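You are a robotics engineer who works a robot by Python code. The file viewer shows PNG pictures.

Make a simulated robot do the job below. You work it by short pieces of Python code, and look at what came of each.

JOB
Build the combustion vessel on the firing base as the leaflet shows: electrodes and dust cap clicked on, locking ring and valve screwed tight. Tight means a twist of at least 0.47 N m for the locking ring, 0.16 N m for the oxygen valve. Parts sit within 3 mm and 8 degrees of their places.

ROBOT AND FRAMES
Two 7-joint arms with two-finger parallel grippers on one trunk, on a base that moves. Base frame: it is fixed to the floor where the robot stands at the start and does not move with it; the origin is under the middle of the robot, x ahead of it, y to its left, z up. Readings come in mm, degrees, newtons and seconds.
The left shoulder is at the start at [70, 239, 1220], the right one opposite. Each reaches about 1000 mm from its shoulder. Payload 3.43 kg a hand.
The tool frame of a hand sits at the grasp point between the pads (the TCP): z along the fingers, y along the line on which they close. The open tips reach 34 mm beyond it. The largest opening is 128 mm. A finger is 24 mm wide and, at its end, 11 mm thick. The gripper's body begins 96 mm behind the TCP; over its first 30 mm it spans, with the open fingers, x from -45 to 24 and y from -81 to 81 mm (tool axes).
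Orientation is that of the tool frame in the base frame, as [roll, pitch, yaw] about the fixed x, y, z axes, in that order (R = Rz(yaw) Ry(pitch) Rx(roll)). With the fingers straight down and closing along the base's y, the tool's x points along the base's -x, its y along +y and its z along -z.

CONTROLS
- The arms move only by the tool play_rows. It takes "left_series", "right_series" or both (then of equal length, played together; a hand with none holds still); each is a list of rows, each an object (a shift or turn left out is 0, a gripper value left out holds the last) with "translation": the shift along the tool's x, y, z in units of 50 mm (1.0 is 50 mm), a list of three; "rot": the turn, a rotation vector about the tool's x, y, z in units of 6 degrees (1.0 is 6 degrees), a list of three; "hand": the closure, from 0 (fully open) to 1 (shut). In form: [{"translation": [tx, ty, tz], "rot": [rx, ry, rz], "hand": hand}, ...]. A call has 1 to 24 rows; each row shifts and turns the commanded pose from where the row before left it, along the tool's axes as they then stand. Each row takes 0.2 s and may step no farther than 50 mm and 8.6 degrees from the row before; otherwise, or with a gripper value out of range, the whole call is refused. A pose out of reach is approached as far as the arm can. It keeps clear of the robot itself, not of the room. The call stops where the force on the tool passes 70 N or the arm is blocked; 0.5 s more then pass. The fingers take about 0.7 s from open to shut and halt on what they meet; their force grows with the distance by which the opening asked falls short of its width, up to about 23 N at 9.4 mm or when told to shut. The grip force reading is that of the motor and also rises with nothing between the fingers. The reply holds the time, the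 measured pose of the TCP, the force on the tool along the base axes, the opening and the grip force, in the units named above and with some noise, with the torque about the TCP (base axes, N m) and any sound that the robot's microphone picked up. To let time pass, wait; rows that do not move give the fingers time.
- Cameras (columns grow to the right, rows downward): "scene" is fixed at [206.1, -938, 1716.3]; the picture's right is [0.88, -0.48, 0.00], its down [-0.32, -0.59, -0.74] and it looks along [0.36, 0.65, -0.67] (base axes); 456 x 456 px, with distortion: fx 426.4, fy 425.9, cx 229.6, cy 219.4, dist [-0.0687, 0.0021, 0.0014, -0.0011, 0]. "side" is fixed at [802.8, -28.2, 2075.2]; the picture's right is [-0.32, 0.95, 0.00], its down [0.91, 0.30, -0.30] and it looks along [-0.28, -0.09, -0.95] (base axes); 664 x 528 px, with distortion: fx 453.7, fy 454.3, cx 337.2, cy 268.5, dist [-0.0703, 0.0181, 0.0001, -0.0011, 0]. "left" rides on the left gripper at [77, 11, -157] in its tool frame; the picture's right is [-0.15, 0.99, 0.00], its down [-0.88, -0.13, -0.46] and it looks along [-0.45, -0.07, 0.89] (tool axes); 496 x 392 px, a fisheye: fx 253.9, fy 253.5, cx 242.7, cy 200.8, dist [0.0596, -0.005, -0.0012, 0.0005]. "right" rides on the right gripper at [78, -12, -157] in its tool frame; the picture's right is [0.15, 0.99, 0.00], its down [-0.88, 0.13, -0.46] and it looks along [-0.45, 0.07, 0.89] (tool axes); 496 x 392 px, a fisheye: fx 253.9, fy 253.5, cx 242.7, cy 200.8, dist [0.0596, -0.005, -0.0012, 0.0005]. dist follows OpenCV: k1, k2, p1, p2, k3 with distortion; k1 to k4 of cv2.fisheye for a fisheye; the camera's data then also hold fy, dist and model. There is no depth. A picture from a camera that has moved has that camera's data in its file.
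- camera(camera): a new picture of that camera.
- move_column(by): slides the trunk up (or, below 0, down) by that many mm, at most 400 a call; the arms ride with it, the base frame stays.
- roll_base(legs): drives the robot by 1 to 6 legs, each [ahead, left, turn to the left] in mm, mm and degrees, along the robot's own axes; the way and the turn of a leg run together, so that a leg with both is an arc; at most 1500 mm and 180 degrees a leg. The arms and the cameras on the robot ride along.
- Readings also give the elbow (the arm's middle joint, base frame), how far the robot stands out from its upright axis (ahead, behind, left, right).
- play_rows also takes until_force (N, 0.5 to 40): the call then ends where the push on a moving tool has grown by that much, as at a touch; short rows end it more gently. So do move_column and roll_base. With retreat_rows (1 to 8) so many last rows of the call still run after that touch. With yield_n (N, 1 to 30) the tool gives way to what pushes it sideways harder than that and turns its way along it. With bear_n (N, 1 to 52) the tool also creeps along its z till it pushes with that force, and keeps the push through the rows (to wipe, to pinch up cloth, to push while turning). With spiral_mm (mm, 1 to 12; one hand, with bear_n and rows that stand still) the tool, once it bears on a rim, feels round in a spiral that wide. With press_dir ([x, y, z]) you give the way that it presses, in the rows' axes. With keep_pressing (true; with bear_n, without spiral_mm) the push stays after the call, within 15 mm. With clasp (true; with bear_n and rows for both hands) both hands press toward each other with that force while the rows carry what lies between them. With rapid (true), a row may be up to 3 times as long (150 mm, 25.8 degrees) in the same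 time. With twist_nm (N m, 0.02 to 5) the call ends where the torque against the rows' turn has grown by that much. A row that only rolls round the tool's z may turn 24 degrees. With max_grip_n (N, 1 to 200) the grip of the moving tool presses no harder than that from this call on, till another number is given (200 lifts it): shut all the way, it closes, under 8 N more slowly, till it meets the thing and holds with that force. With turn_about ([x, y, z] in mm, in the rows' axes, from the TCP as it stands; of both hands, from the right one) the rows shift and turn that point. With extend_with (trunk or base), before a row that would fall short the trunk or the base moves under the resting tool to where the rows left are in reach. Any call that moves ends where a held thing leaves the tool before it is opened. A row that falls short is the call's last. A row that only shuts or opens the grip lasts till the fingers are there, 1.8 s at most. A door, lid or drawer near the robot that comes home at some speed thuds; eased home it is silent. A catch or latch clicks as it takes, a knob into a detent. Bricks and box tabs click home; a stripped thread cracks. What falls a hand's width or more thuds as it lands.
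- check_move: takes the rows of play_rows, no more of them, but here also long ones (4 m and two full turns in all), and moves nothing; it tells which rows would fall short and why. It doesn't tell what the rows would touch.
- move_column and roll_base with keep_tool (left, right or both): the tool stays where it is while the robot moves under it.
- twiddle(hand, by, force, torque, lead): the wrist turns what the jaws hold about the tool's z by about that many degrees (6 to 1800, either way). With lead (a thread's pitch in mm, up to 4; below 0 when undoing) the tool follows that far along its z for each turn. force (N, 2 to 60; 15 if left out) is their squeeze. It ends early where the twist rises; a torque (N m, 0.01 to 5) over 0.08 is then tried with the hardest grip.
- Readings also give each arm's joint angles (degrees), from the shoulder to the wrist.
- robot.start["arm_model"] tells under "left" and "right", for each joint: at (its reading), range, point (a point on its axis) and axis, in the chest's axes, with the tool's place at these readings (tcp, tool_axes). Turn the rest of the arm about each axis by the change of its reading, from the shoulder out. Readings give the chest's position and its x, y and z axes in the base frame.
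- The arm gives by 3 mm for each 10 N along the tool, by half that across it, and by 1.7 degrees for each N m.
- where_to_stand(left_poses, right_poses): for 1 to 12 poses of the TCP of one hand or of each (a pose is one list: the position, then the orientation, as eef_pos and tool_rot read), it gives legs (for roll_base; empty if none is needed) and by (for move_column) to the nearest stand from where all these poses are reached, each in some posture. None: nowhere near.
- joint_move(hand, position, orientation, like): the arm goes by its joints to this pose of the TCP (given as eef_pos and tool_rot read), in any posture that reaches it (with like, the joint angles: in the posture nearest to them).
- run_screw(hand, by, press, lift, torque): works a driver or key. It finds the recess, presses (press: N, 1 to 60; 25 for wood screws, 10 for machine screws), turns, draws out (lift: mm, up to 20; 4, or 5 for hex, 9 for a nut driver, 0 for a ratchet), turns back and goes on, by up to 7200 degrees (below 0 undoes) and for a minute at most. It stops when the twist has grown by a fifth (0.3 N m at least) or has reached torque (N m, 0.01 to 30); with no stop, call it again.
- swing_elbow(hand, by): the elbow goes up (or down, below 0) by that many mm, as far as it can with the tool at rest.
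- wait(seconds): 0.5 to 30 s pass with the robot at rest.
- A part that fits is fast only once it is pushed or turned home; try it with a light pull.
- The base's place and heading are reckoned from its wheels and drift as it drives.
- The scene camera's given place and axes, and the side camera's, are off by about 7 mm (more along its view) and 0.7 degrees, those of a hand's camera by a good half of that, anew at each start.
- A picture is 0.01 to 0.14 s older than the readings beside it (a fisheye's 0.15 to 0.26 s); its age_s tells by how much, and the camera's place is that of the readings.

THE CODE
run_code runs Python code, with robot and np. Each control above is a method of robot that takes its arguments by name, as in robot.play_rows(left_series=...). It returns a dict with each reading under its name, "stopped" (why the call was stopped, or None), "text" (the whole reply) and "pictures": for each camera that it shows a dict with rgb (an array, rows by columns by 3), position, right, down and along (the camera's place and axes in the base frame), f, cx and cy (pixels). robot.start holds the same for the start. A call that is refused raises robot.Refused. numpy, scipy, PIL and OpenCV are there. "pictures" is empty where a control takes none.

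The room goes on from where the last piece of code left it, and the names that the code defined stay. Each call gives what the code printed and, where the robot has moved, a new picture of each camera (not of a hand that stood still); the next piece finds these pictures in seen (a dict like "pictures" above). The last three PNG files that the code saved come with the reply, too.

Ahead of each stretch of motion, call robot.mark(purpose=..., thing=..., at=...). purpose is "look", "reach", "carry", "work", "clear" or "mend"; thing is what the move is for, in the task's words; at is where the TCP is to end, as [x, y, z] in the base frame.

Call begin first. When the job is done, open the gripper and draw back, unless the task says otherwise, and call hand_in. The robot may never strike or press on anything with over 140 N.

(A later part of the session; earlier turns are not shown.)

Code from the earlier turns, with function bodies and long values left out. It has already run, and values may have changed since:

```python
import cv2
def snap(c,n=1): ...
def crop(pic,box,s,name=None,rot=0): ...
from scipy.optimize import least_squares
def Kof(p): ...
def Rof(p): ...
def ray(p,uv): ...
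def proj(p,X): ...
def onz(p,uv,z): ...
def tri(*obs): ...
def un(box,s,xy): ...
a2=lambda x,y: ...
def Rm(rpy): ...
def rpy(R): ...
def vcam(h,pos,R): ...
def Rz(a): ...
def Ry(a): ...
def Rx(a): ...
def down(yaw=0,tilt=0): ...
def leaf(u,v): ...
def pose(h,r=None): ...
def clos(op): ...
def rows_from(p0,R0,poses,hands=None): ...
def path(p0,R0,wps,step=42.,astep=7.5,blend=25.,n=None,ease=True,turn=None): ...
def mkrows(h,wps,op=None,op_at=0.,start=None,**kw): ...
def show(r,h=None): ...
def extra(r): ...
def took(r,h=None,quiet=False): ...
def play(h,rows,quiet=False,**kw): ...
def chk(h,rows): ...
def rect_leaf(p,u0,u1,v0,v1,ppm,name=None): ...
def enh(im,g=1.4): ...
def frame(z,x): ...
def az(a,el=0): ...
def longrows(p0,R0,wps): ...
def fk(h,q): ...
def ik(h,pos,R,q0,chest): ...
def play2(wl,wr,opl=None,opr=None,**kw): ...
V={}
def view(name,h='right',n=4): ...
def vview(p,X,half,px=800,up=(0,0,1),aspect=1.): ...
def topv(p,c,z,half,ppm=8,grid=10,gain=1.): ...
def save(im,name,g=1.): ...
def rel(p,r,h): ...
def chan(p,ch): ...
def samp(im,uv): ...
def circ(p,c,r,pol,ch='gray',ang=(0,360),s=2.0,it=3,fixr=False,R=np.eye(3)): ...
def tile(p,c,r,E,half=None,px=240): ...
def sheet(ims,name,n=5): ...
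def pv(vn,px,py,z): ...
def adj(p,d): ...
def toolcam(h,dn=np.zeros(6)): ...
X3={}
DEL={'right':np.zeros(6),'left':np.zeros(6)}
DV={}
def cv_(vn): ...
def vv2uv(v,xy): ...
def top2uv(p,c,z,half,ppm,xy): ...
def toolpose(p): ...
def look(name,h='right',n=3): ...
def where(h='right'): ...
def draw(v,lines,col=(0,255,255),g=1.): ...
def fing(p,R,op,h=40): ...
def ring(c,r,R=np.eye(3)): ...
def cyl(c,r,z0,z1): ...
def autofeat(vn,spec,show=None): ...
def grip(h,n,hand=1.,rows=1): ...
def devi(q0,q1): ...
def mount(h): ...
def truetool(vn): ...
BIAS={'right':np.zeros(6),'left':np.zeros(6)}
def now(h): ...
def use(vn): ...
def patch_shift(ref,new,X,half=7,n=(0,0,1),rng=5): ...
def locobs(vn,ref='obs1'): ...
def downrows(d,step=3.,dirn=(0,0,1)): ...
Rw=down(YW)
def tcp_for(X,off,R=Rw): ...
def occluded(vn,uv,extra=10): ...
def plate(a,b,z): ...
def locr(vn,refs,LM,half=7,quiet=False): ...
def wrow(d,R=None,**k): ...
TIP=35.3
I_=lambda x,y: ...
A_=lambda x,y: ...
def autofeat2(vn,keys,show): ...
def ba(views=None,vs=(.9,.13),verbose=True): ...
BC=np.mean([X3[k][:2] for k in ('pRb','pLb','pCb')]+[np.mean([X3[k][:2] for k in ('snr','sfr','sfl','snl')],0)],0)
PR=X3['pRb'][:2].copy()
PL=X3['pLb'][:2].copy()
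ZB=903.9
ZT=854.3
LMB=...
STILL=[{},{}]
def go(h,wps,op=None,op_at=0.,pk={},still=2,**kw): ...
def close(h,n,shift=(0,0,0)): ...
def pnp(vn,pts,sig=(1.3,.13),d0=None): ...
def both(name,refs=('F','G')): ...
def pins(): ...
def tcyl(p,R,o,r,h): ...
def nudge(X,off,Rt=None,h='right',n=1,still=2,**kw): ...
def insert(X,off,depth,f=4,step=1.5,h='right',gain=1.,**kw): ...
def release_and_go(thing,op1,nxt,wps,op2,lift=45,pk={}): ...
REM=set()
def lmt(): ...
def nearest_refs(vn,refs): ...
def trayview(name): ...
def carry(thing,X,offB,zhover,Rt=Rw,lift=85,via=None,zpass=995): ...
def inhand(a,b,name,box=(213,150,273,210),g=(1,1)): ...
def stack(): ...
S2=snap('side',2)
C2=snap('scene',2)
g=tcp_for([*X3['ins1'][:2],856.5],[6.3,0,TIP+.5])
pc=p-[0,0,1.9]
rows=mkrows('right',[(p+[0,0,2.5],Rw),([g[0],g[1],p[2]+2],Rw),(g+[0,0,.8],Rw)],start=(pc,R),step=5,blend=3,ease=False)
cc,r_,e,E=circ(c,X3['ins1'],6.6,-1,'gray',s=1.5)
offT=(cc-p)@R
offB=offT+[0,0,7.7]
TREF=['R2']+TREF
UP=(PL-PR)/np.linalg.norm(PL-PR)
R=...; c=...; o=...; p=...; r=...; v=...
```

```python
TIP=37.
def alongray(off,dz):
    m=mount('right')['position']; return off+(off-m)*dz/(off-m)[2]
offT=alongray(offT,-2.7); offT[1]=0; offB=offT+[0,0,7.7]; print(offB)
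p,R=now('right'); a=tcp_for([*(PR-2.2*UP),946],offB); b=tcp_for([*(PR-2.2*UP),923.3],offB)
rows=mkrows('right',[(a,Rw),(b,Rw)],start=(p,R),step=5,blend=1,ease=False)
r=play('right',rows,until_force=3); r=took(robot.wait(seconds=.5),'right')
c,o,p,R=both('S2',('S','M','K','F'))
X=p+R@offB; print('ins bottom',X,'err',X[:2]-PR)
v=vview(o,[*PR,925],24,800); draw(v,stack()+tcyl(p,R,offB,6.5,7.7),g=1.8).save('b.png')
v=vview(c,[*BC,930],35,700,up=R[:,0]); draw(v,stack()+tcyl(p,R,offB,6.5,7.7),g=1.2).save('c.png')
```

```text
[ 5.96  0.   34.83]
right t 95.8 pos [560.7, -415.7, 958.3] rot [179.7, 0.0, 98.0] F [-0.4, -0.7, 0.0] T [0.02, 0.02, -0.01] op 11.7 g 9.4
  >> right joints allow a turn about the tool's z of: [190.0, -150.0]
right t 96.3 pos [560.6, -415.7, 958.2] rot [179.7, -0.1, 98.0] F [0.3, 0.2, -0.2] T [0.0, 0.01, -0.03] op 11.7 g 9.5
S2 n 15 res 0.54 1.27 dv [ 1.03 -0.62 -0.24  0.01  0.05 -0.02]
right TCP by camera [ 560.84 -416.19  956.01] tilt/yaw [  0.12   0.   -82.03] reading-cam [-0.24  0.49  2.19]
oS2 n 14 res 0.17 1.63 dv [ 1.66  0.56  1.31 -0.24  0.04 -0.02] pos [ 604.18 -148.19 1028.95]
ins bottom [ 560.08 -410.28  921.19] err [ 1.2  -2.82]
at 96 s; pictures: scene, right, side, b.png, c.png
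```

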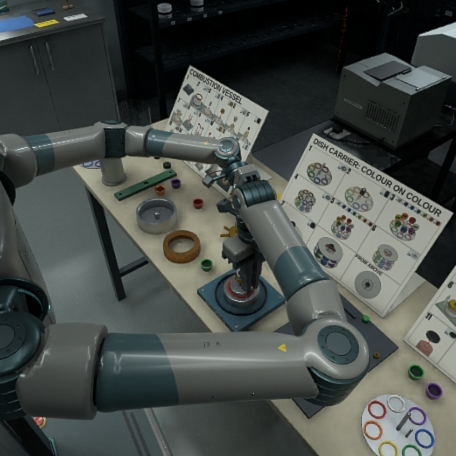

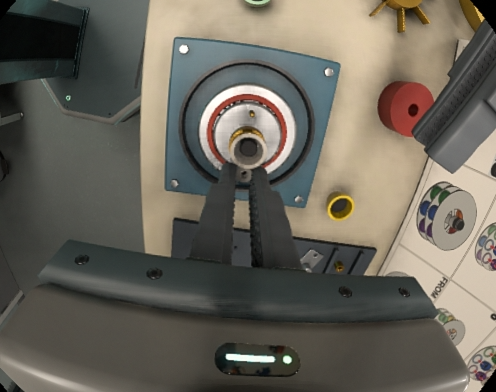

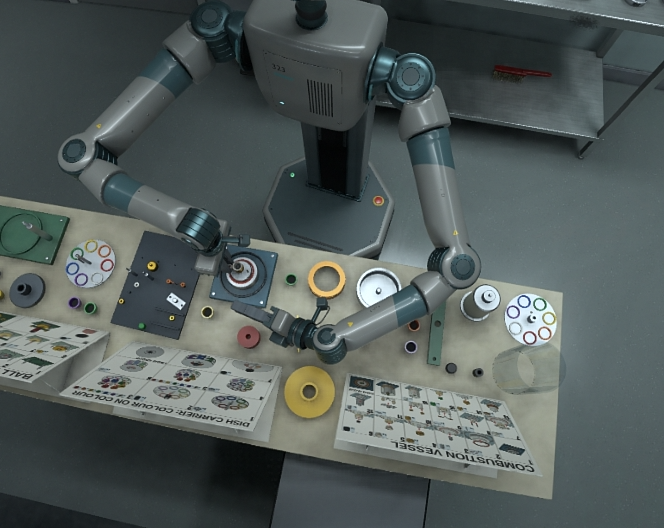

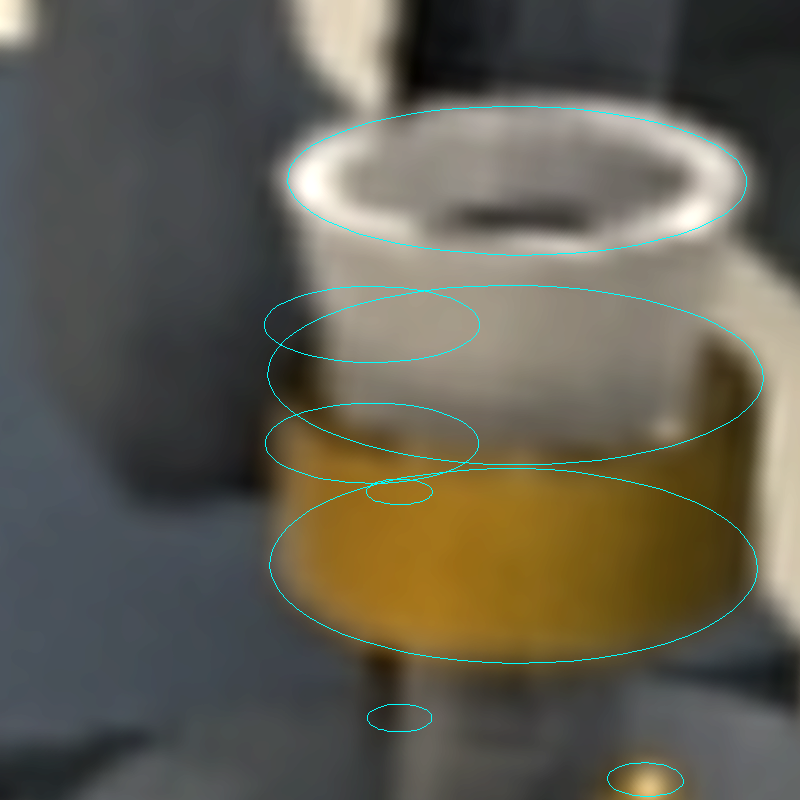

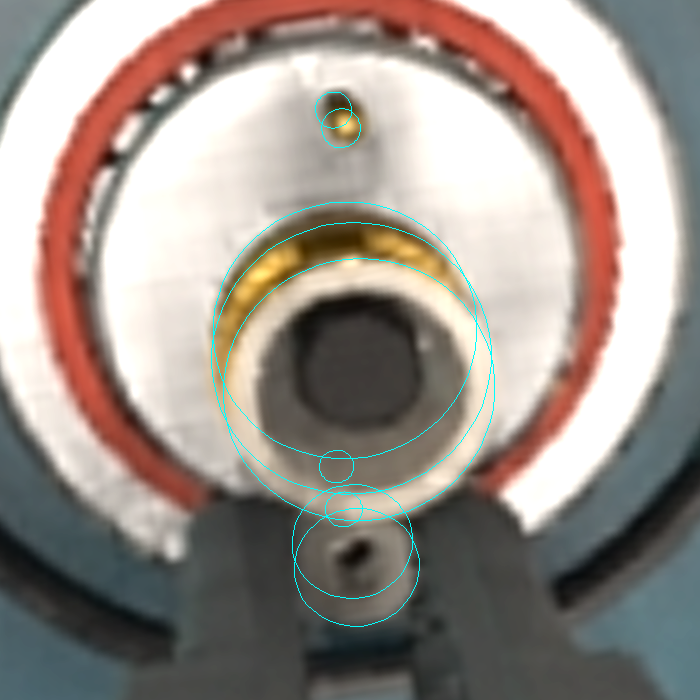

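```python
def patch_shift(ref,new,X,half=7,n=(0,0,1),rng=5,hess=False):
    u0=proj(new,X)[0]; H,W=new['rgb'].shape[:2]; m=half+rng+1; bad=(None,0,None) if hess else (None,0)
    if not(m<u0[0]<W-m and m<u0[1]<H-m): return bad
    k=4; g=np.arange(-half*k,half*k+1)/k; uv=np.stack(np.meshgrid(g,g),-1).reshape(-1,2)+u0
    d=ray(new,uv); n=np.array(n,float); t=((np.array(X)-new['position'])@n)/(d@n); q=proj(ref,new['position']+d*t[:,None]).astype(np.float32).reshape(len(g),len(g),2)
    if q.min()<1 or q[...,0].max()>W-2 or q[...,1].max()>H-2: return bad
    T=cv2.remap(ref['f64'].astype(np.float32),q[...,0],q[...,1],cv2.INTER_CUBIC)
    G=np.arange(-(half+rng)*k,(half+rng)*k+1)/k; q=(np.stack(np.meshgrid(G,G),-1)+u0).astype(np.float32)
    I=cv2.remap(new['f64'].astype(np.float32),q[...,0],q[...,1],cv2.INTER_CUBIC)
    s=cv2.matchTemplate(I,T,cv2.TM_CCOEFF_NORMED); j,i=np.unravel_index(s.argmax(),s.shape)
    if not(0<i<s.shape[1]-1 and 0<j<s.shape[0]-1): return bad
    di=(s[j,i-1]-s[j,i+1])/(2*(s[j,i-1]-2*s[j,i]+s[j,i+1])); dj=(s[j-1,i]-s[j+1,i])/(2*(s[j-1,i]-2*s[j,i]+s[j+1,i]))
    out=u0+np.array([i+di,j+dj])/k-rng
    if not hess: return out,float(s[j,i])
    gy,gx=np.gradient(cv2.GaussianBlur(T,(0,0),3),axis=(0,1)); A=np.array([[(gx*gx).sum(),(gx*gy).sum()],[(gx*gy).sum(),(gy*gy).sum()]])
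    w,U=np.linalg.eigh(A); ratio=w[0]/w[1]; w=np.array([ratio if ratio>.35 else ratio**2*.5,1.])
    return out,float(s[j,i]),(U*np.sqrt(w)).T
def pnp2(vn,pts,sig=(1.3,.13),d0=None):
    h=V[vn]['hand']; X=np.array([a[0] for a in pts]); U=np.array([a[1] for a in pts]); W=np.array([a[2] for a in pts])
    E=lambda d: np.einsum('nij,nj->ni',W,proj(adj(adj(V[vn],d),DEL[h]),X)-U)
    def f(d):
        r_=E(d).ravel()/.15; r_=np.sign(r_)*np.sqrt(4*np.log1p(r_**2/4))
        return np.r_[r_,d/np.array([sig[0]]*3+[sig[1]]*3)]
    o=least_squares(f,np.zeros(6) if d0 is None else d0); DV[vn]=o.x; V[vn]['pts']=pts; return np.linalg.norm(E(o.x),axis=1)
def locr(vn,refs,LM,half=7,quiet=False):
    DV[vn]=BIAS[V[vn]['hand']].copy()
    for it in range(2):
        pts=[]
        for X in LM:
            if occluded(vn,proj(cv_(vn),X)[0],half): continue
            for ref in refs:
                if occluded(ref,proj(cv_(ref),X)[0],half): continue
                uv,s,W=patch_shift(cv_(ref),cv_(vn),X,half=half,rng=5 if it==0 else 2,hess=True)
                if uv is not None and s>.88: pts.append((X,uv,W)); break
        if len(pts)<3: print('few landmarks',len(pts)); return cv_(vn)
        e=pnp2(vn,pts,d0=DV[vn])
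    if not quiet: print(vn,'n',len(pts),'res',np.round(np.median(e),2),np.round(e.max(),2),'dv',DV[vn])
    return cv_(vn)
BIAS['right']=np.zeros(6); locr('S2',['S','M','K','F'],LMB); p,R=use('S2'); X=p+R@offB; print(X,X[:2]-PR)
for Xl,uv,W in V['S2']['pts']: print(Xl,W@(proj(cv_('S2'),Xl)[0]-uv))
r=nudge([*(PR-.2*UP),922.3],offB,n=2,until_force=3); r=took(robot.wait(seconds=.5),'right')
c,o,p,R=both('S3',('S2','S','M','K','F'))
X=p+R@offB; print('ins bottom',X,'err',X[:2]-PR)
v=vview(c,[*BC,930],35,700,up=R[:,0]); draw(v,stack()+tcyl(p,R,offB,6.5,7.7),g=1.2).save('c.png')
```

```text
S2 n 15 res 0.06 0.17 dv [ 0.5  -0.46 -0.22 -0.01 -0.03 -0.05]
[ 559.88 -410.4   921.21] [ 1.   -2.94]
[ 479.27 -329.51  866.35] [-0.04  0.01]
[ 614.   -310.09  866.16] [ 0.01 -0.03]
[ 498.29 -463.62  866.32] [-0.08  0.02]
[ 489.73 -475.15  863.5 ] [-0.02 -0.09]
[ 467.75 -320.71  863.5 ] [-0.09  0.08]
[ 622.19 -298.73  863.5 ] [-0.01 -0.04]
[ 620.31 -377.78  868.  ] [0.02 0.09]
[ 607.11 -346.83  868.  ] [-0.02  0.01]
[ 580.2  -326.63  868.  ] [-0.03 -0.05]
[ 546.8  -322.59  868.  ] [0.   0.07]
[ 515.85 -335.79  868.  ] [-0.01 -0.1 ]
[ 495.65 -362.7   868.  ] [-0.   -0.01]
[ 491.61 -396.1   868.  ] [0.01 0.05]
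[ 504.81 -427.05  868.  ] [0.05 0.16]
[ 616.27 -411.18  868.  ] [0.05 0.  ]
right t 97.3 pos [559.7, -414.0, 958.4] rot [179.7, 0.0, 98.0] F [-0.4, -0.7, 0.5] T [0.02, -0.03, -0.02] op 11.7 g 9.5
  >> right joints allow a turn about the tool's z of: [190.0, -150.0]
right t 97.8 pos [559.8, -414.0, 958.4] rot [179.7, -0.1, 98.0] F [0.4, -0.2, -0.4] T [-0.05, 0.04, 0.01] op 11.7 g 9.1
S3 n 14 res 0.06 0.09 dv [ 1.1  -0.66  1.17 -0.03 -0.02 -0.1 ]
right TCP by camera [ 559.53 -413.64  957.13] tilt/yaw [  0.2    0.03 -82.01] reading-cam [ 0.27 -0.36  1.27]
oS3 n 14 res 0.25 1.13 dv [ 1.38  0.25  0.48 -0.15  0.03 -0.05] pos [ 603.54 -147.6  1029.3 ]
ins bottom [ 558.82 -407.71  922.3 ] err [-0.06 -0.25]
at 98 s; pictures: scene, side, c.png
```

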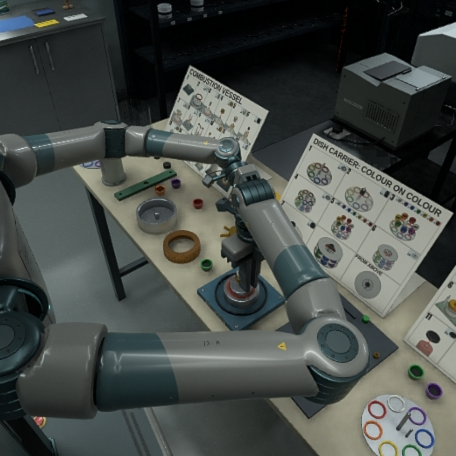

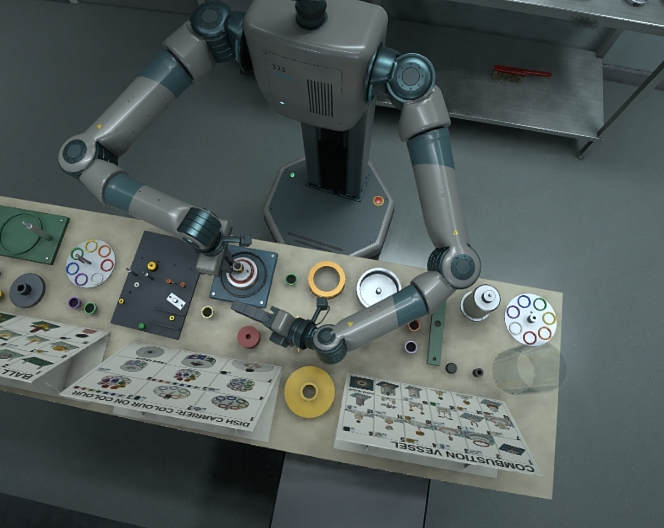

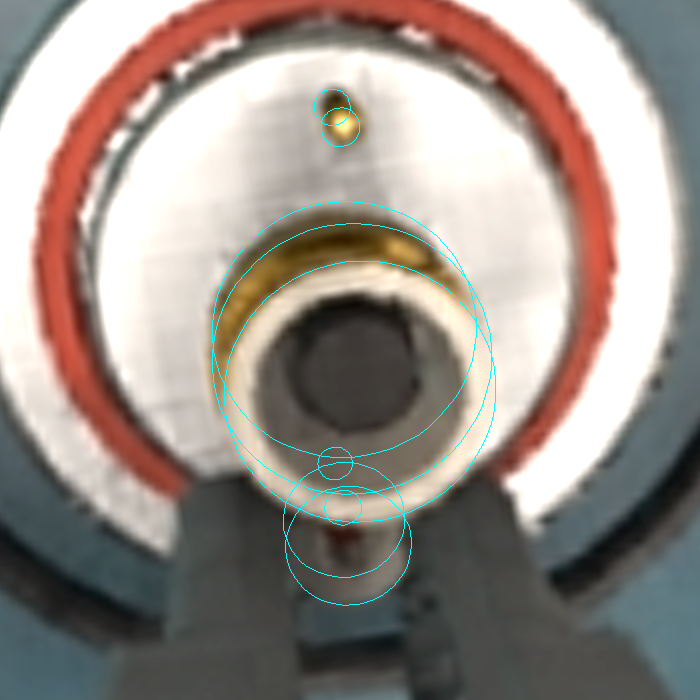

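```python
r=insert([*(PR-.1*UP),0],offB,20.5,f=3,step=1.7)
c,o,p,R=both('S4',('S3','S','K3','F'))
X=p+R@offB; print('ins bottom',X,'err',X[:2]-PR)
v=vview(o,[*PR,918],26,800); draw(v,stack()+tcyl(p,R,offB,6.5,7.7),g=1.8).save('b.png')
```

```text
right t 99.4 pos [559.2, -413.3, 954.0] rot [179.7, -0.1, 98.0] F [1.1, 0.6, -1.1] T [0.07, -0.03, -0.02] op 11.7 g 9.3
STOPPED stopped in row 6 (right hand): the force on the tool changed by as much as was asked; the commanded pose now lies on the row's line, as far along as the tool got
  >> right joints allow a turn about the tool's z of: [190.0, -150.0] | stopped in row 6 (right hand): the force on the tool changed by as much as was asked; the commanded pose now lies on the row's line, as far along as the tool got
right t 100.0 pos [558.8, -413.4, 954.5] rot [179.7, -0.1, 98.0] F [0.4, 0.5, -0.8] T [0.0, -0.01, -0.01] op 11.7 g 9.2
S4 n 15 res 0.03 0.24 dv [ 0.47 -1.5   0.54 -0.12  0.01 -0.05]
right TCP by camera [ 559.09 -413.29  954.36] tilt/yaw [  0.27  -0.   -82.04] reading-cam [-0.29 -0.11  0.14]
oS4 n 14 res 0.19 1.69 dv [ 1.17 -0.01  0.84 -0.13 -0.   -0.05] pos [ 603.39 -147.97 1029.36]
ins bottom [ 558.42 -407.37  919.53] err [-0.45  0.09]
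at 100 s; pictures: scene, side, b.png
```

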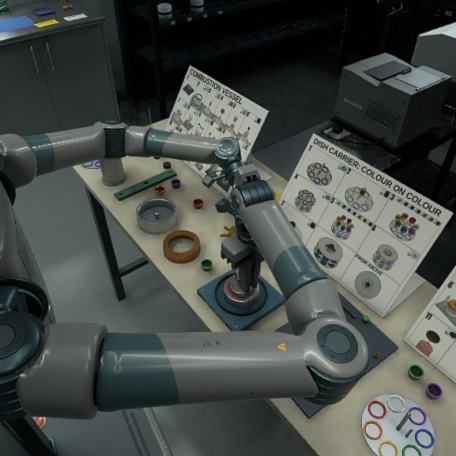

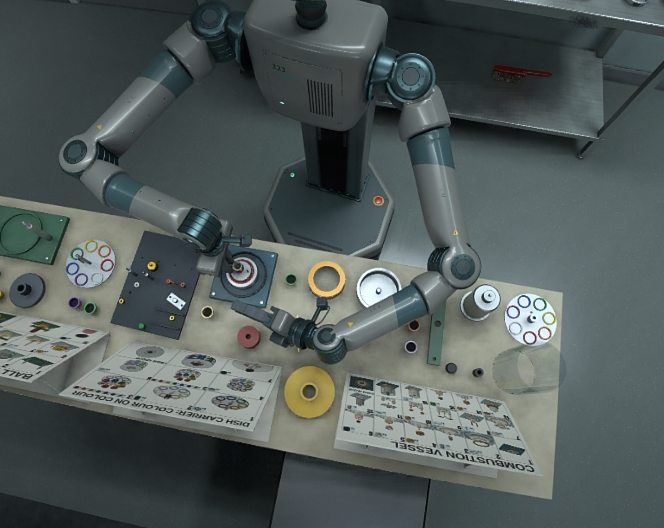

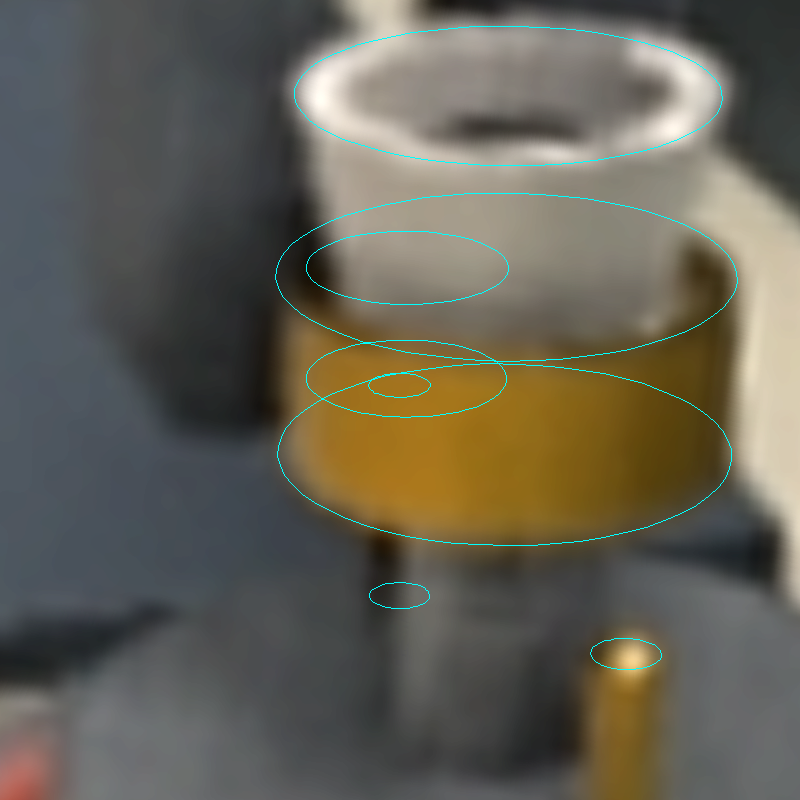

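```python
r=insert([*(PR+[.25,0]),0],offB,17.5,f=6,step=1.5)
c,o,p,R=both('S5',('S3','S','K3','F'))
X=p+R@offB; print('ins bottom',X,'err',X[:2]-PR)
v=vview(o,[*PR,918],26,800); draw(v,stack()+tcyl(p,R,offB,6.5,7.7),g=1.8).save('b.png')
```

```text
right t 103.2 pos [560.1, -413.8, 941.9] rot [-179.7, 0.1, 98.1] F [-1.0, 2.3, 0.6] T [0.1, 0.0, 0.01] op 11.7 g 9.6
STOPPED stopped in row 13 (right hand): the force on the tool changed by as much as was asked; the commanded pose now lies on the row's line, as far along as the tool got
  >> right joints allow a turn about the tool's z of: [190.0, -150.0] | stopped in row 13 (right hand): the force on the tool changed by as much as was asked; the commanded pose now lies on the row's line, as far along as the tool got
right t 103.7 pos [560.2, -413.7, 941.9] rot [-179.8, 0.1, 98.1] F [-1.0, 2.2, 0.5] T [0.12, 0.05, 0.01] op 11.7 g 8.7
S5 n 15 res 0.06 0.62 dv [ 0.01  0.06  0.54 -0.06 -0.01  0.1 ]
right TCP by camera [ 560.1  -413.21  939.94] tilt/yaw [ -0.27  -0.07 -81.96] reading-cam [ 0.1  -0.49  1.96]
oS5 n 14 res 0.17 0.49 dv [ 1.37  0.16  0.73 -0.14  0.01 -0.05] pos [ 603.44 -147.67 1029.34]
ins bottom [ 559.11 -407.38  905.11] err [0.23 0.08]
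at 104 s; pictures: scene, right, side, b.png
```

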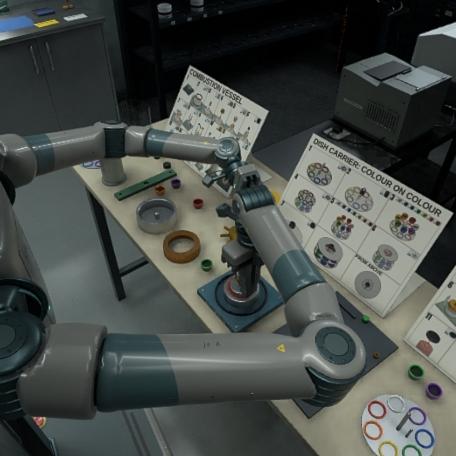

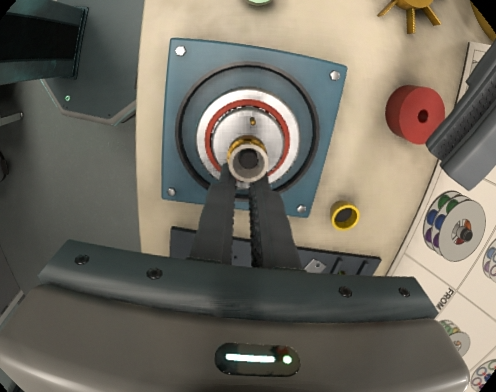

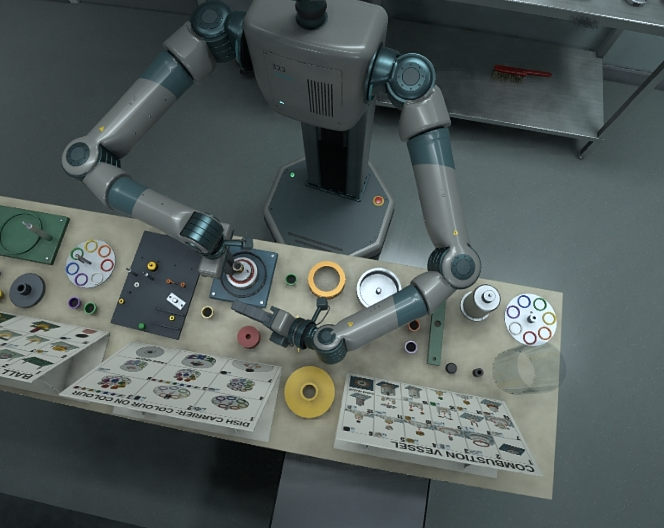

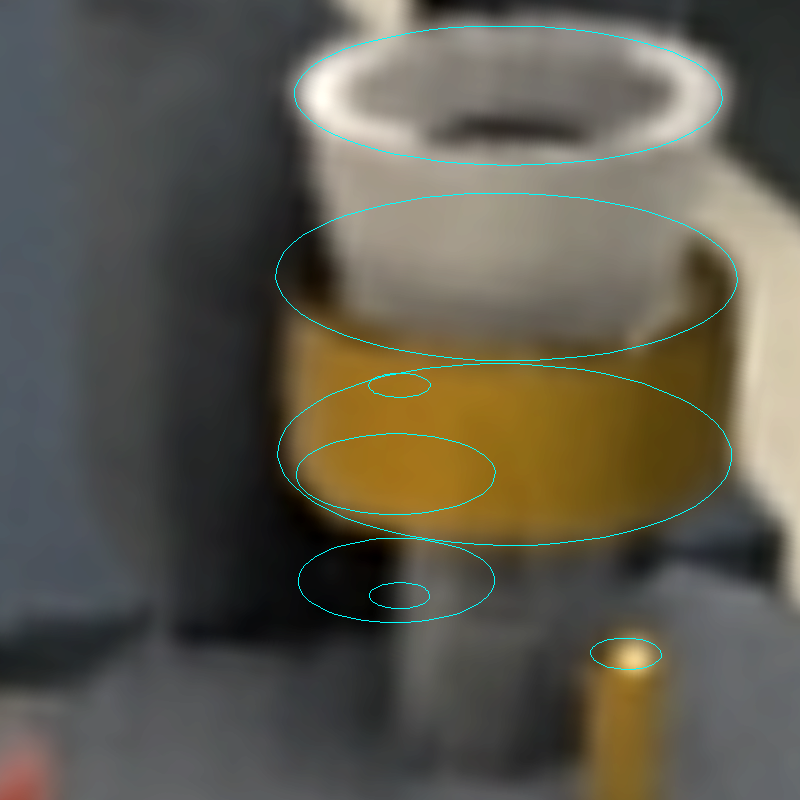

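```python
Rg=down(-86); g=tcp_for([*X3['ins2'][:2],856.3],[-6.3,0,TIP],Rg)
p,R=now('right')
robot.mark(purpose='clear',thing='white insulator',at=list(p+[0,0,60]))
play('right',[{'hand':clos(20)},{}],quiet=True)
robot.mark(purpose='reach',thing='second white insulator',at=list(g))
rows=mkrows('right',[(p-R[:,0]*2.5+[0,0,20],R),(p-R[:,0]*6+[0,0,55],R),((630,-560,1000),Rg),(g+[0,0,100],Rg),(g+[0,0,76],Rg)],start=(p,R),op=21,op_at=1.2,blend=20,step=34)
r=play('right',rows+STILL)
c,p,R=trayview('T')
cc,r_,e,E=circ(c,X3['ins2'],6.6,-1,'gray',s=2); print('ins',cc,r_,e,'in tool',(cc-p)@R)
for k in ('e1sh','e2sh'): print(k,(X3[k]-g)@Rg)
look('oT','left'); o=locobs('oT'); v=vview(o,[*BC,922],28,700); draw(v,stack()+cyl(PR,6.5,ZB,ZB+7.7),g=1.6).save('b.png')
```

```text
right t 108.3 pos [676.0, -657.4, 971.1] rot [179.8, -0.1, 94.1] F [0.2, -1.1, 0.7] T [0.03, 0.03, 0.01] op 20.6 g 0.0
  >> right joints allow a turn about the tool's z of: [220.0, -120.0]
T n 11 res 0.24 0.45 dv [-0.63  0.81  0.05 -0.05  0.02  0.04]
right TCP by camera [ 674.9  -657.77  971.1 ] tilt/yaw [  0.05   0.07 -85.82] reading-cam [1.1  0.37 0.  ]
ins [ 677.38 -662.09  862.18] 6.673421804401954 0.15400017883304604 in tool [ -4.63   2.06 108.92]
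e1sh [ 28.43 -28.33  -6.67]
e2sh [-21.49 -27.25  -6.68]
oT n 14 res 0.2 1.98 dv [ 1.16  1.46 -0.21 -0.07  0.02 -0.03] pos [ 603.45 -148.67 1029.69]
at 108 s; pictures: scene, right, side, b.png
```

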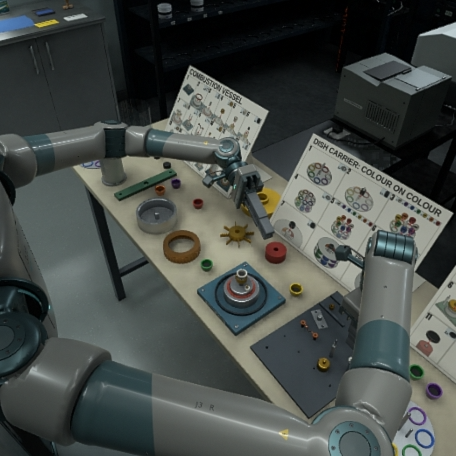

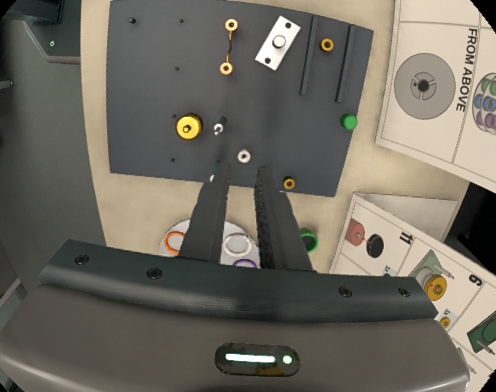

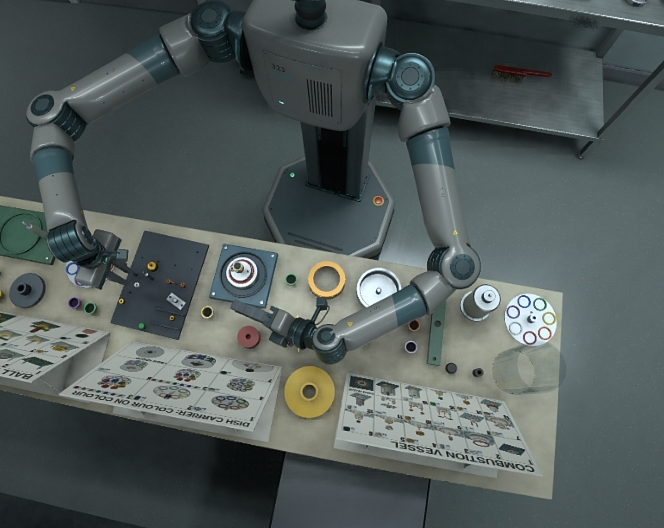

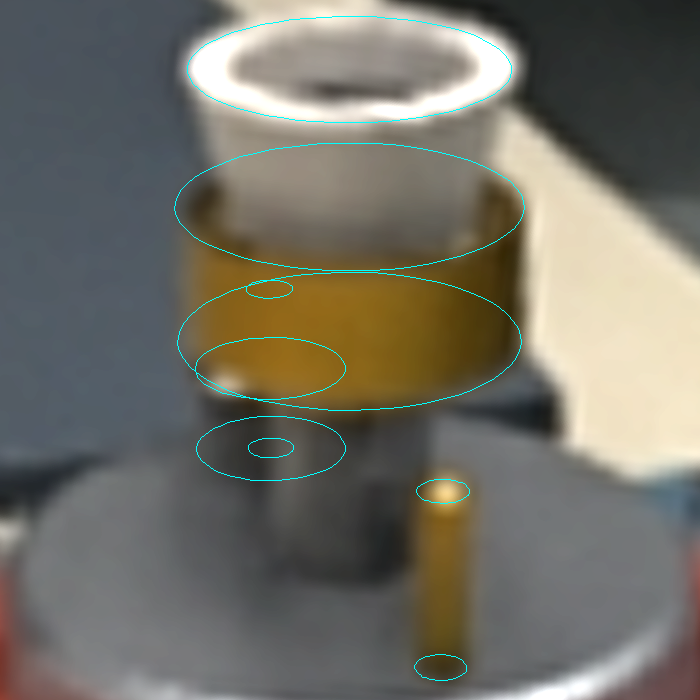

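```python
g=tcp_for([677.2,-662.2,856.5],[-6.2,0,TIP],Rg)
r=go('right',[(g+[0,0,55],Rg),(g,Rg)],pk=dict(step=17,blend=5))
TREF=['T']+TREF
c,p,R=trayview('T2')
cc,r_,e,E=circ(c,X3['ins2'],6.6,-1,'gray',s=2); d=(cc-p)@R; print('ins',cc,r_,e,'in tool',d)
v=vview(c,X3['ins2'],32,700,up=R[:,0]); draw(v,fing(p,R,22)+cyl(cc,6.6,ZT,cc[2]),g=1.5).save('a.png')
```

```text
right t 110.0 pos [679.9, -653.8, 892.0] rot [179.9, 0.0, 94.1] F [-0.3, -0.6, -0.9] T [-0.03, 0.0, -0.02] op 20.6 g 0.1
  >> right joints allow a turn about the tool's z of: [230.0, -120.0]
T2 n 8 res 0.17 0.72 dv [-1.33 -0.69 -1.48 -0.09 -0.09  0.03]
right TCP by camera [ 678.24 -653.18  893.9 ] tilt/yaw [  0.07  -0.02 -85.81] reading-cam [ 1.66 -0.62 -1.9 ]
ins [ 677.23 -662.2   862.18] 6.644166773612065 0.14291265604512954 in tool [-8.91 -1.7  31.73]
at 110 s; pictures: scene, right, side, a.png
```

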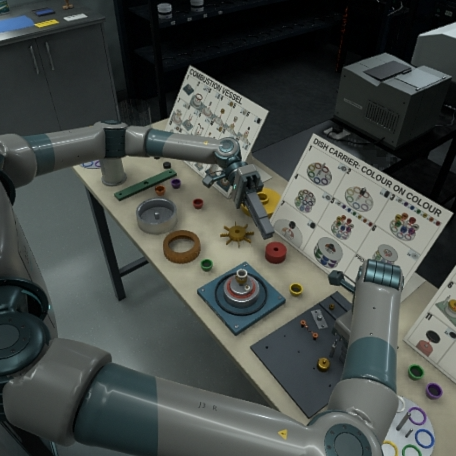

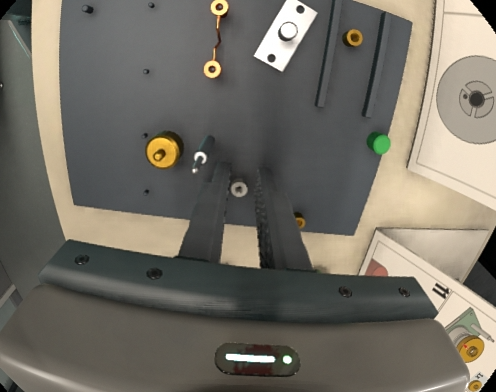

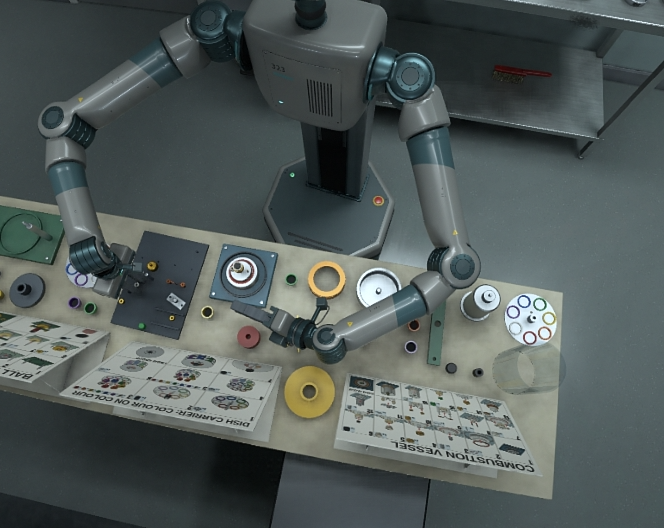

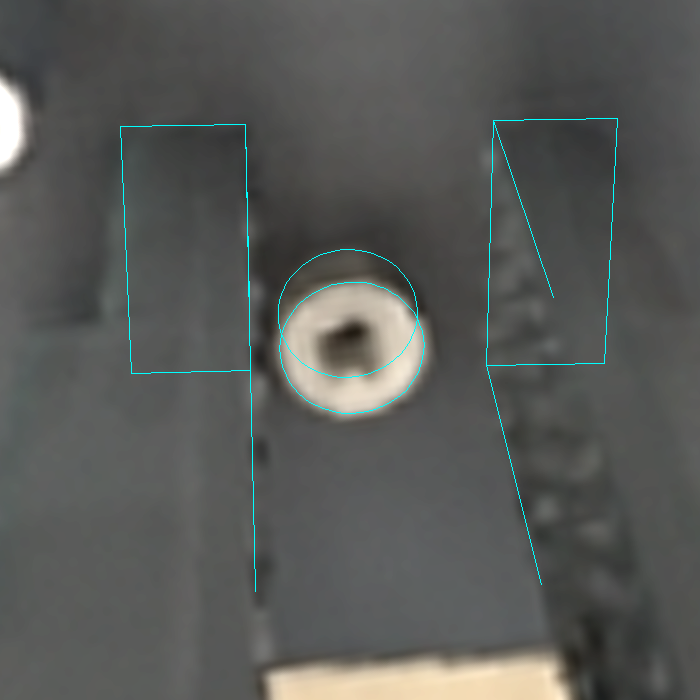

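```python
r=play('right',[{'translation':[-1.8/50,-1.6/50,.4/50]},{},{'hand':1.},{}],max_grip_n=10)
look('T3'); c=locr('T3',['T2'],lmt(),half=9); p,R=use('T3')
cc,r_,e,E=circ(c,X3['ins2'],6.6,-1,'gray',s=1.5); offT=(cc-p)@R; print('top in tool',offT,r_,e)
offT=alongray(offT,-2.2); offT[1]=0; offB=offT+[0,0,7.7]; print(offB); REM.add('ins2')
if 10<r['right_opening']<16:
    r=carry('second white insulator',[*(PL+4.5*UP),ZB],offB,925,via=(600,-500),zpass=1015)
    c,o,p,R=both('U',('M','K','O','F'))
    X=p+R@offB; print('ins bottom',X,'err',X[:2]-PL)
    inhand('T3','U','a.png',g=(1,1.3),box=(213,160,273,220))
    v=vview(o,[*PL,925],24,800); draw(v,stack()+tcyl(p,R,offB,6.5,7.7)+fing(p+[0,0,-1],R,13.3),g=1.8).save('b.png')
    v=vview(c,[*PL,925],30,700,up=R[:,0]); draw(v,stack()+tcyl(p,R,offB,6.5,7.7),g=1.2).save('c.png')
```

```text
right t 112.3 pos [677.9, -655.3, 892.4] rot [179.6, 0.1, 93.7] F [0.5, -0.1, 0.8] T [0.01, -0.01, 0.05] op 12.1 g 8.1
  >> right joints allow a turn about the tool's z of: [230.0, -120.0]
T3 n 9 res 0.09 0.38 dv [-0.27  1.25 -0.91 -0.06  0.1   0.06]
top in tool [-7.33  0.2  30.13] 6.545413083179209 0.15587156824549311
[-6.34  0.   35.63]
right t 117.0 pos [551.9, -356.3, 960.5] rot [179.8, 0.0, 98.2] F [-0.6, 0.4, -0.4] T [0.0, -0.02, 0.03] op 12.1 g 8.8
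  >> right joints allow a turn about the tool's z of: [190.0, -160.0]
U n 13 res 0.12 0.43 dv [-1.16  0.15  0.31  0.02  0.04  0.04]
right TCP by camera [ 551.93 -357.46  959.  ] tilt/yaw [  0.19  -0.23 -81.92] reading-cam [-0.03  1.16  1.5 ]
oU n 12 res 0.28 1.65 dv [ 0.49  0.9   0.64 -0.07  0.04 -0.  ] pos [ 603.53 -148.02 1029.09]
ins bottom [ 552.96 -363.86  923.39] err [0.08 2.61]
at 117 s; pictures: scene, right, side, a.png, b.png, c.png
```

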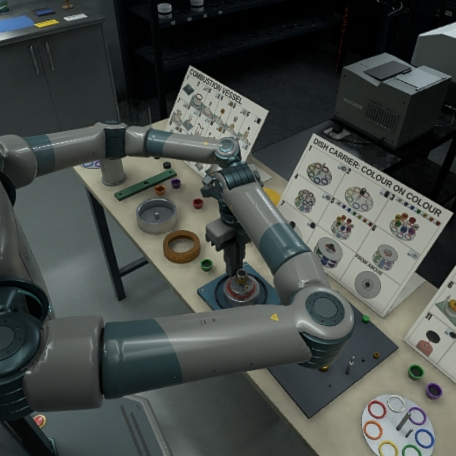

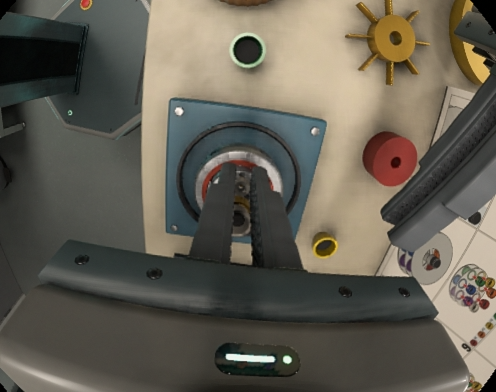

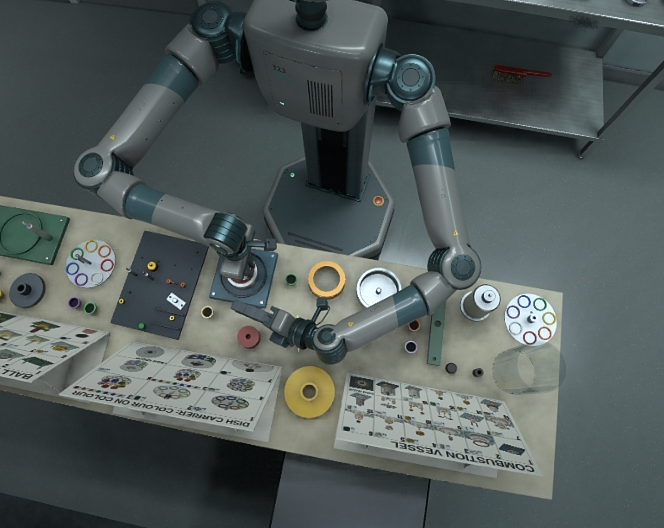

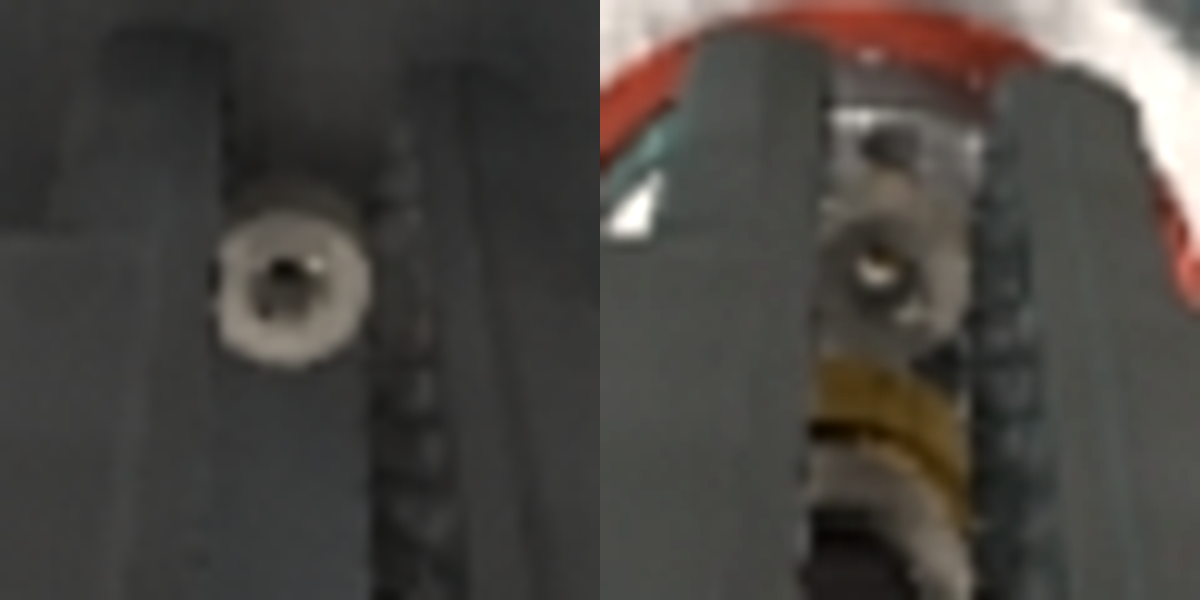

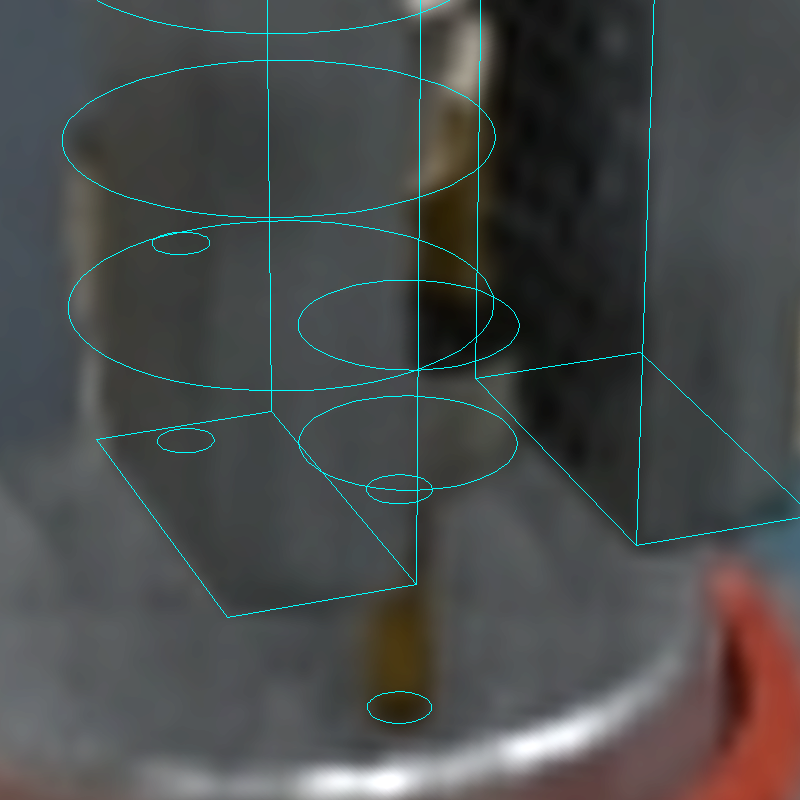

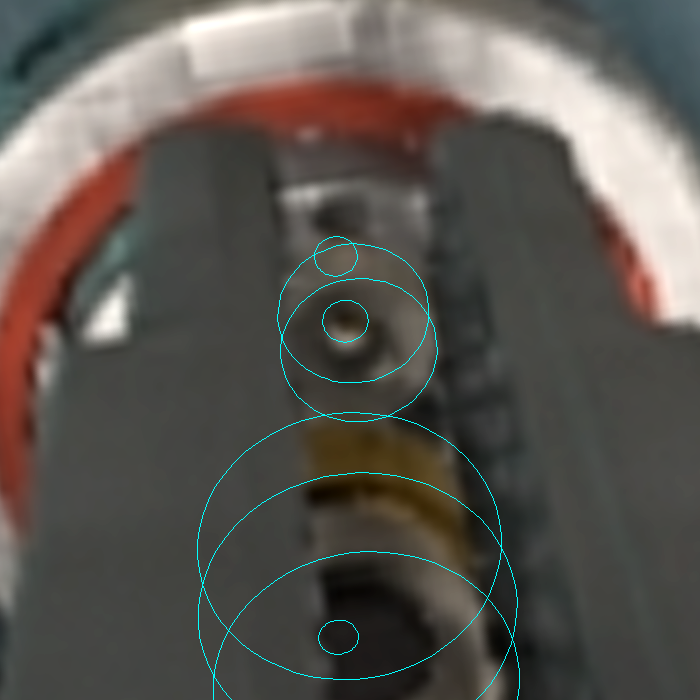

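```python
offB=np.array([-5.8,-.1,35.6])
r=nudge([*(PL+.15*UP),922.3],offB,n=2,until_force=3); r=took(robot.wait(seconds=.5),'right')
c,o,p,R=both('U2',('U','M','K','F'))
X=p+R@offB; print('ins bottom',X,'err',X[:2]-PL)
v=vview(c,[*PL,925],20,700,up=R[:,0]); save(v,'a.png',1.5); draw(v,stack()+tcyl(p,R,offB,6.5,7.7)+tcyl(p,R,offB,2.5,7.7),g=1.5).save('c.png')
```

```text
right t 118.5 pos [552.3, -359.8, 960.6] rot [180.0, -0.1, 98.2] F [0.0, -0.4, -0.7] T [0.0, -0.03, -0.03] op 12.1 g 8.2
  >> right joints allow a turn about the tool's z of: [190.0, -160.0]
right t 119.0 pos [551.2, -359.9, 959.5] rot [179.8, 0.1, 98.0] F [-1.0, -0.6, 0.4] T [0.02, -0.02, 0.02] op 12.1 g 8.4
U2 n 14 res 0.07 0.19 dv [-0.54  0.78  0.65 -0.01  0.02  0.05]
right TCP by camera [ 551.48 -360.24  958.21] tilt/yaw [  0.04  -0.12 -81.93] reading-cam [-0.28  0.34  1.29]
oU2 n 12 res 0.19 0.89 dv [ 0.39  0.97  0.26 -0.07  0.03 -0.  ] pos [ 603.43 -147.68 1029.28]
ins bottom [ 552.24 -366.07  922.62] err [-0.64  0.4 ]
at 119 s; pictures: scene, right, side, a.png, c.png
```

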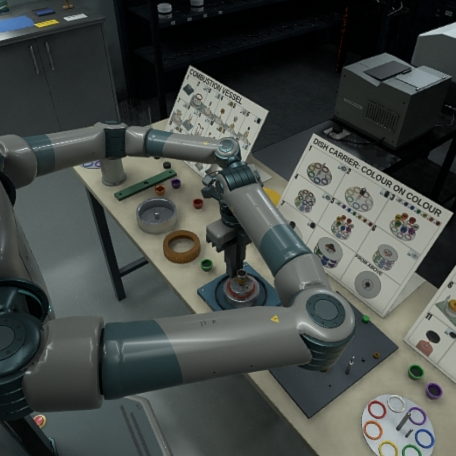

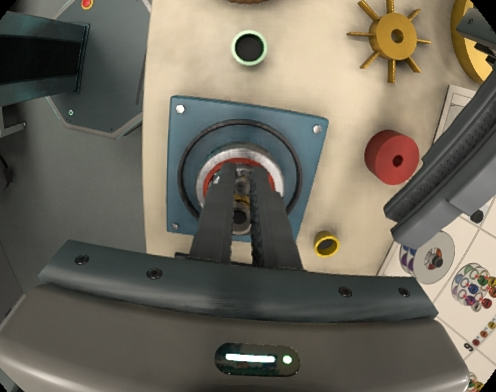

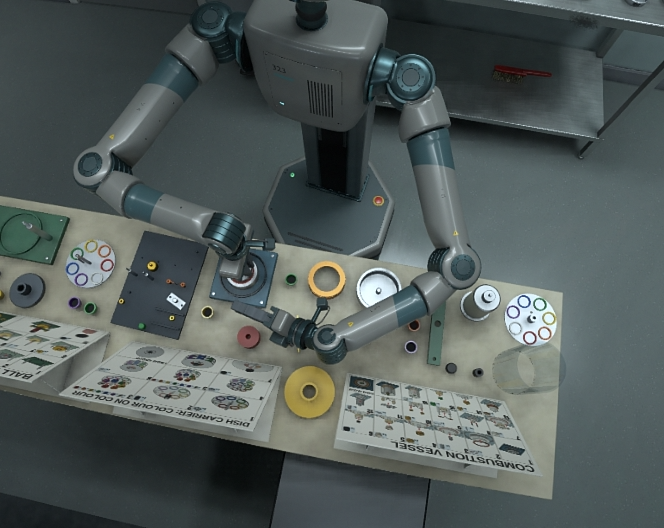

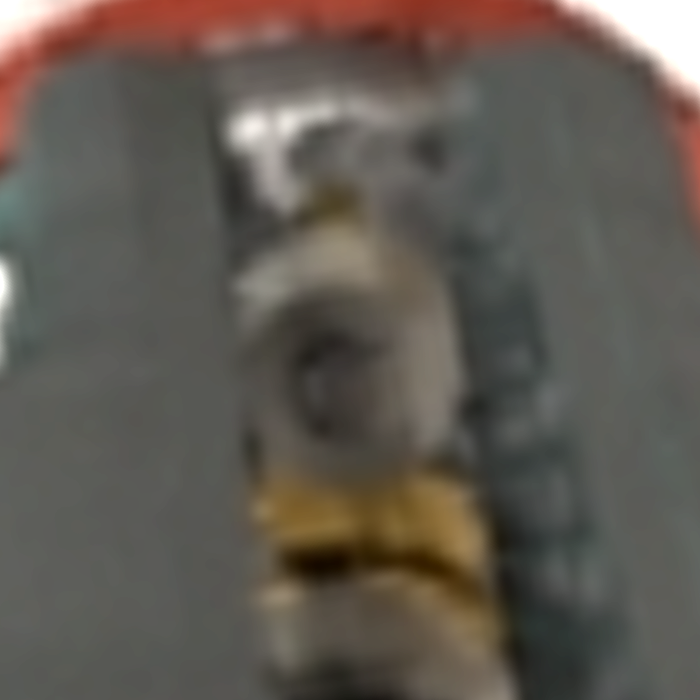

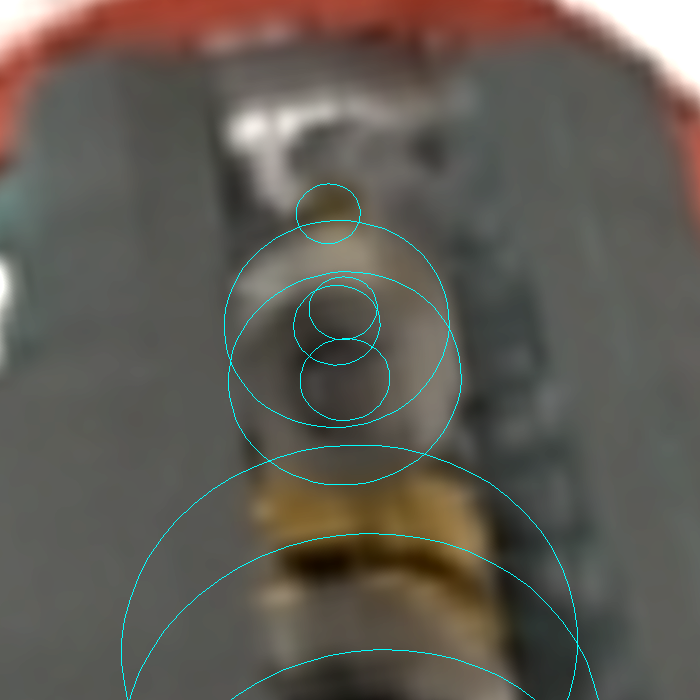

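```python
r=insert([*(PL+.1*UP),0],offB,20.5,f=6,step=1.6)
c,o,p,R=both('U3',('U2','M','K3','F'))
X=p+R@offB; print('ins bottom',X,'err',X[:2]-PL)
v=vview(o,[*PL,918],26,700); draw(v,stack()+tcyl(p,R,offB,6.5,7.7),g=1.8).save('b.png')
```

```text
right t 122.3 pos [553.2, -359.7, 941.4] rot [179.6, 0.0, 98.1] F [-0.4, 3.2, 5.7] T [0.04, 0.01, -0.01] op 12.1 g 7.9
  >> right joints allow a turn about the tool's z of: [190.0, -160.0]
right t 122.8 pos [553.2, -359.7, 941.4] rot [179.6, 0.0, 98.1] F [-0.9, 2.1, 5.9] T [0.05, 0.06, 0.03] op 12.1 g 8.3
U3 n 14 res 0.09 0.16 dv [ 0.04  0.44  0.44  0.03 -0.02 -0.11]
right TCP by camera [ 552.03 -360.23  940.01] tilt/yaw [  0.4   -0.11 -81.91] reading-cam [1.17 0.53 1.39]
oU3 n 12 res 0.21 1.18 dv [ 0.51  1.1   0.51 -0.1   0.02 -0.04] pos [ 603.37 -147.53 1029.15]
ins bottom [ 553.   -366.02  904.42] err [0.13 0.46]
at 123 s; pictures: scene, right, side, b.png
```

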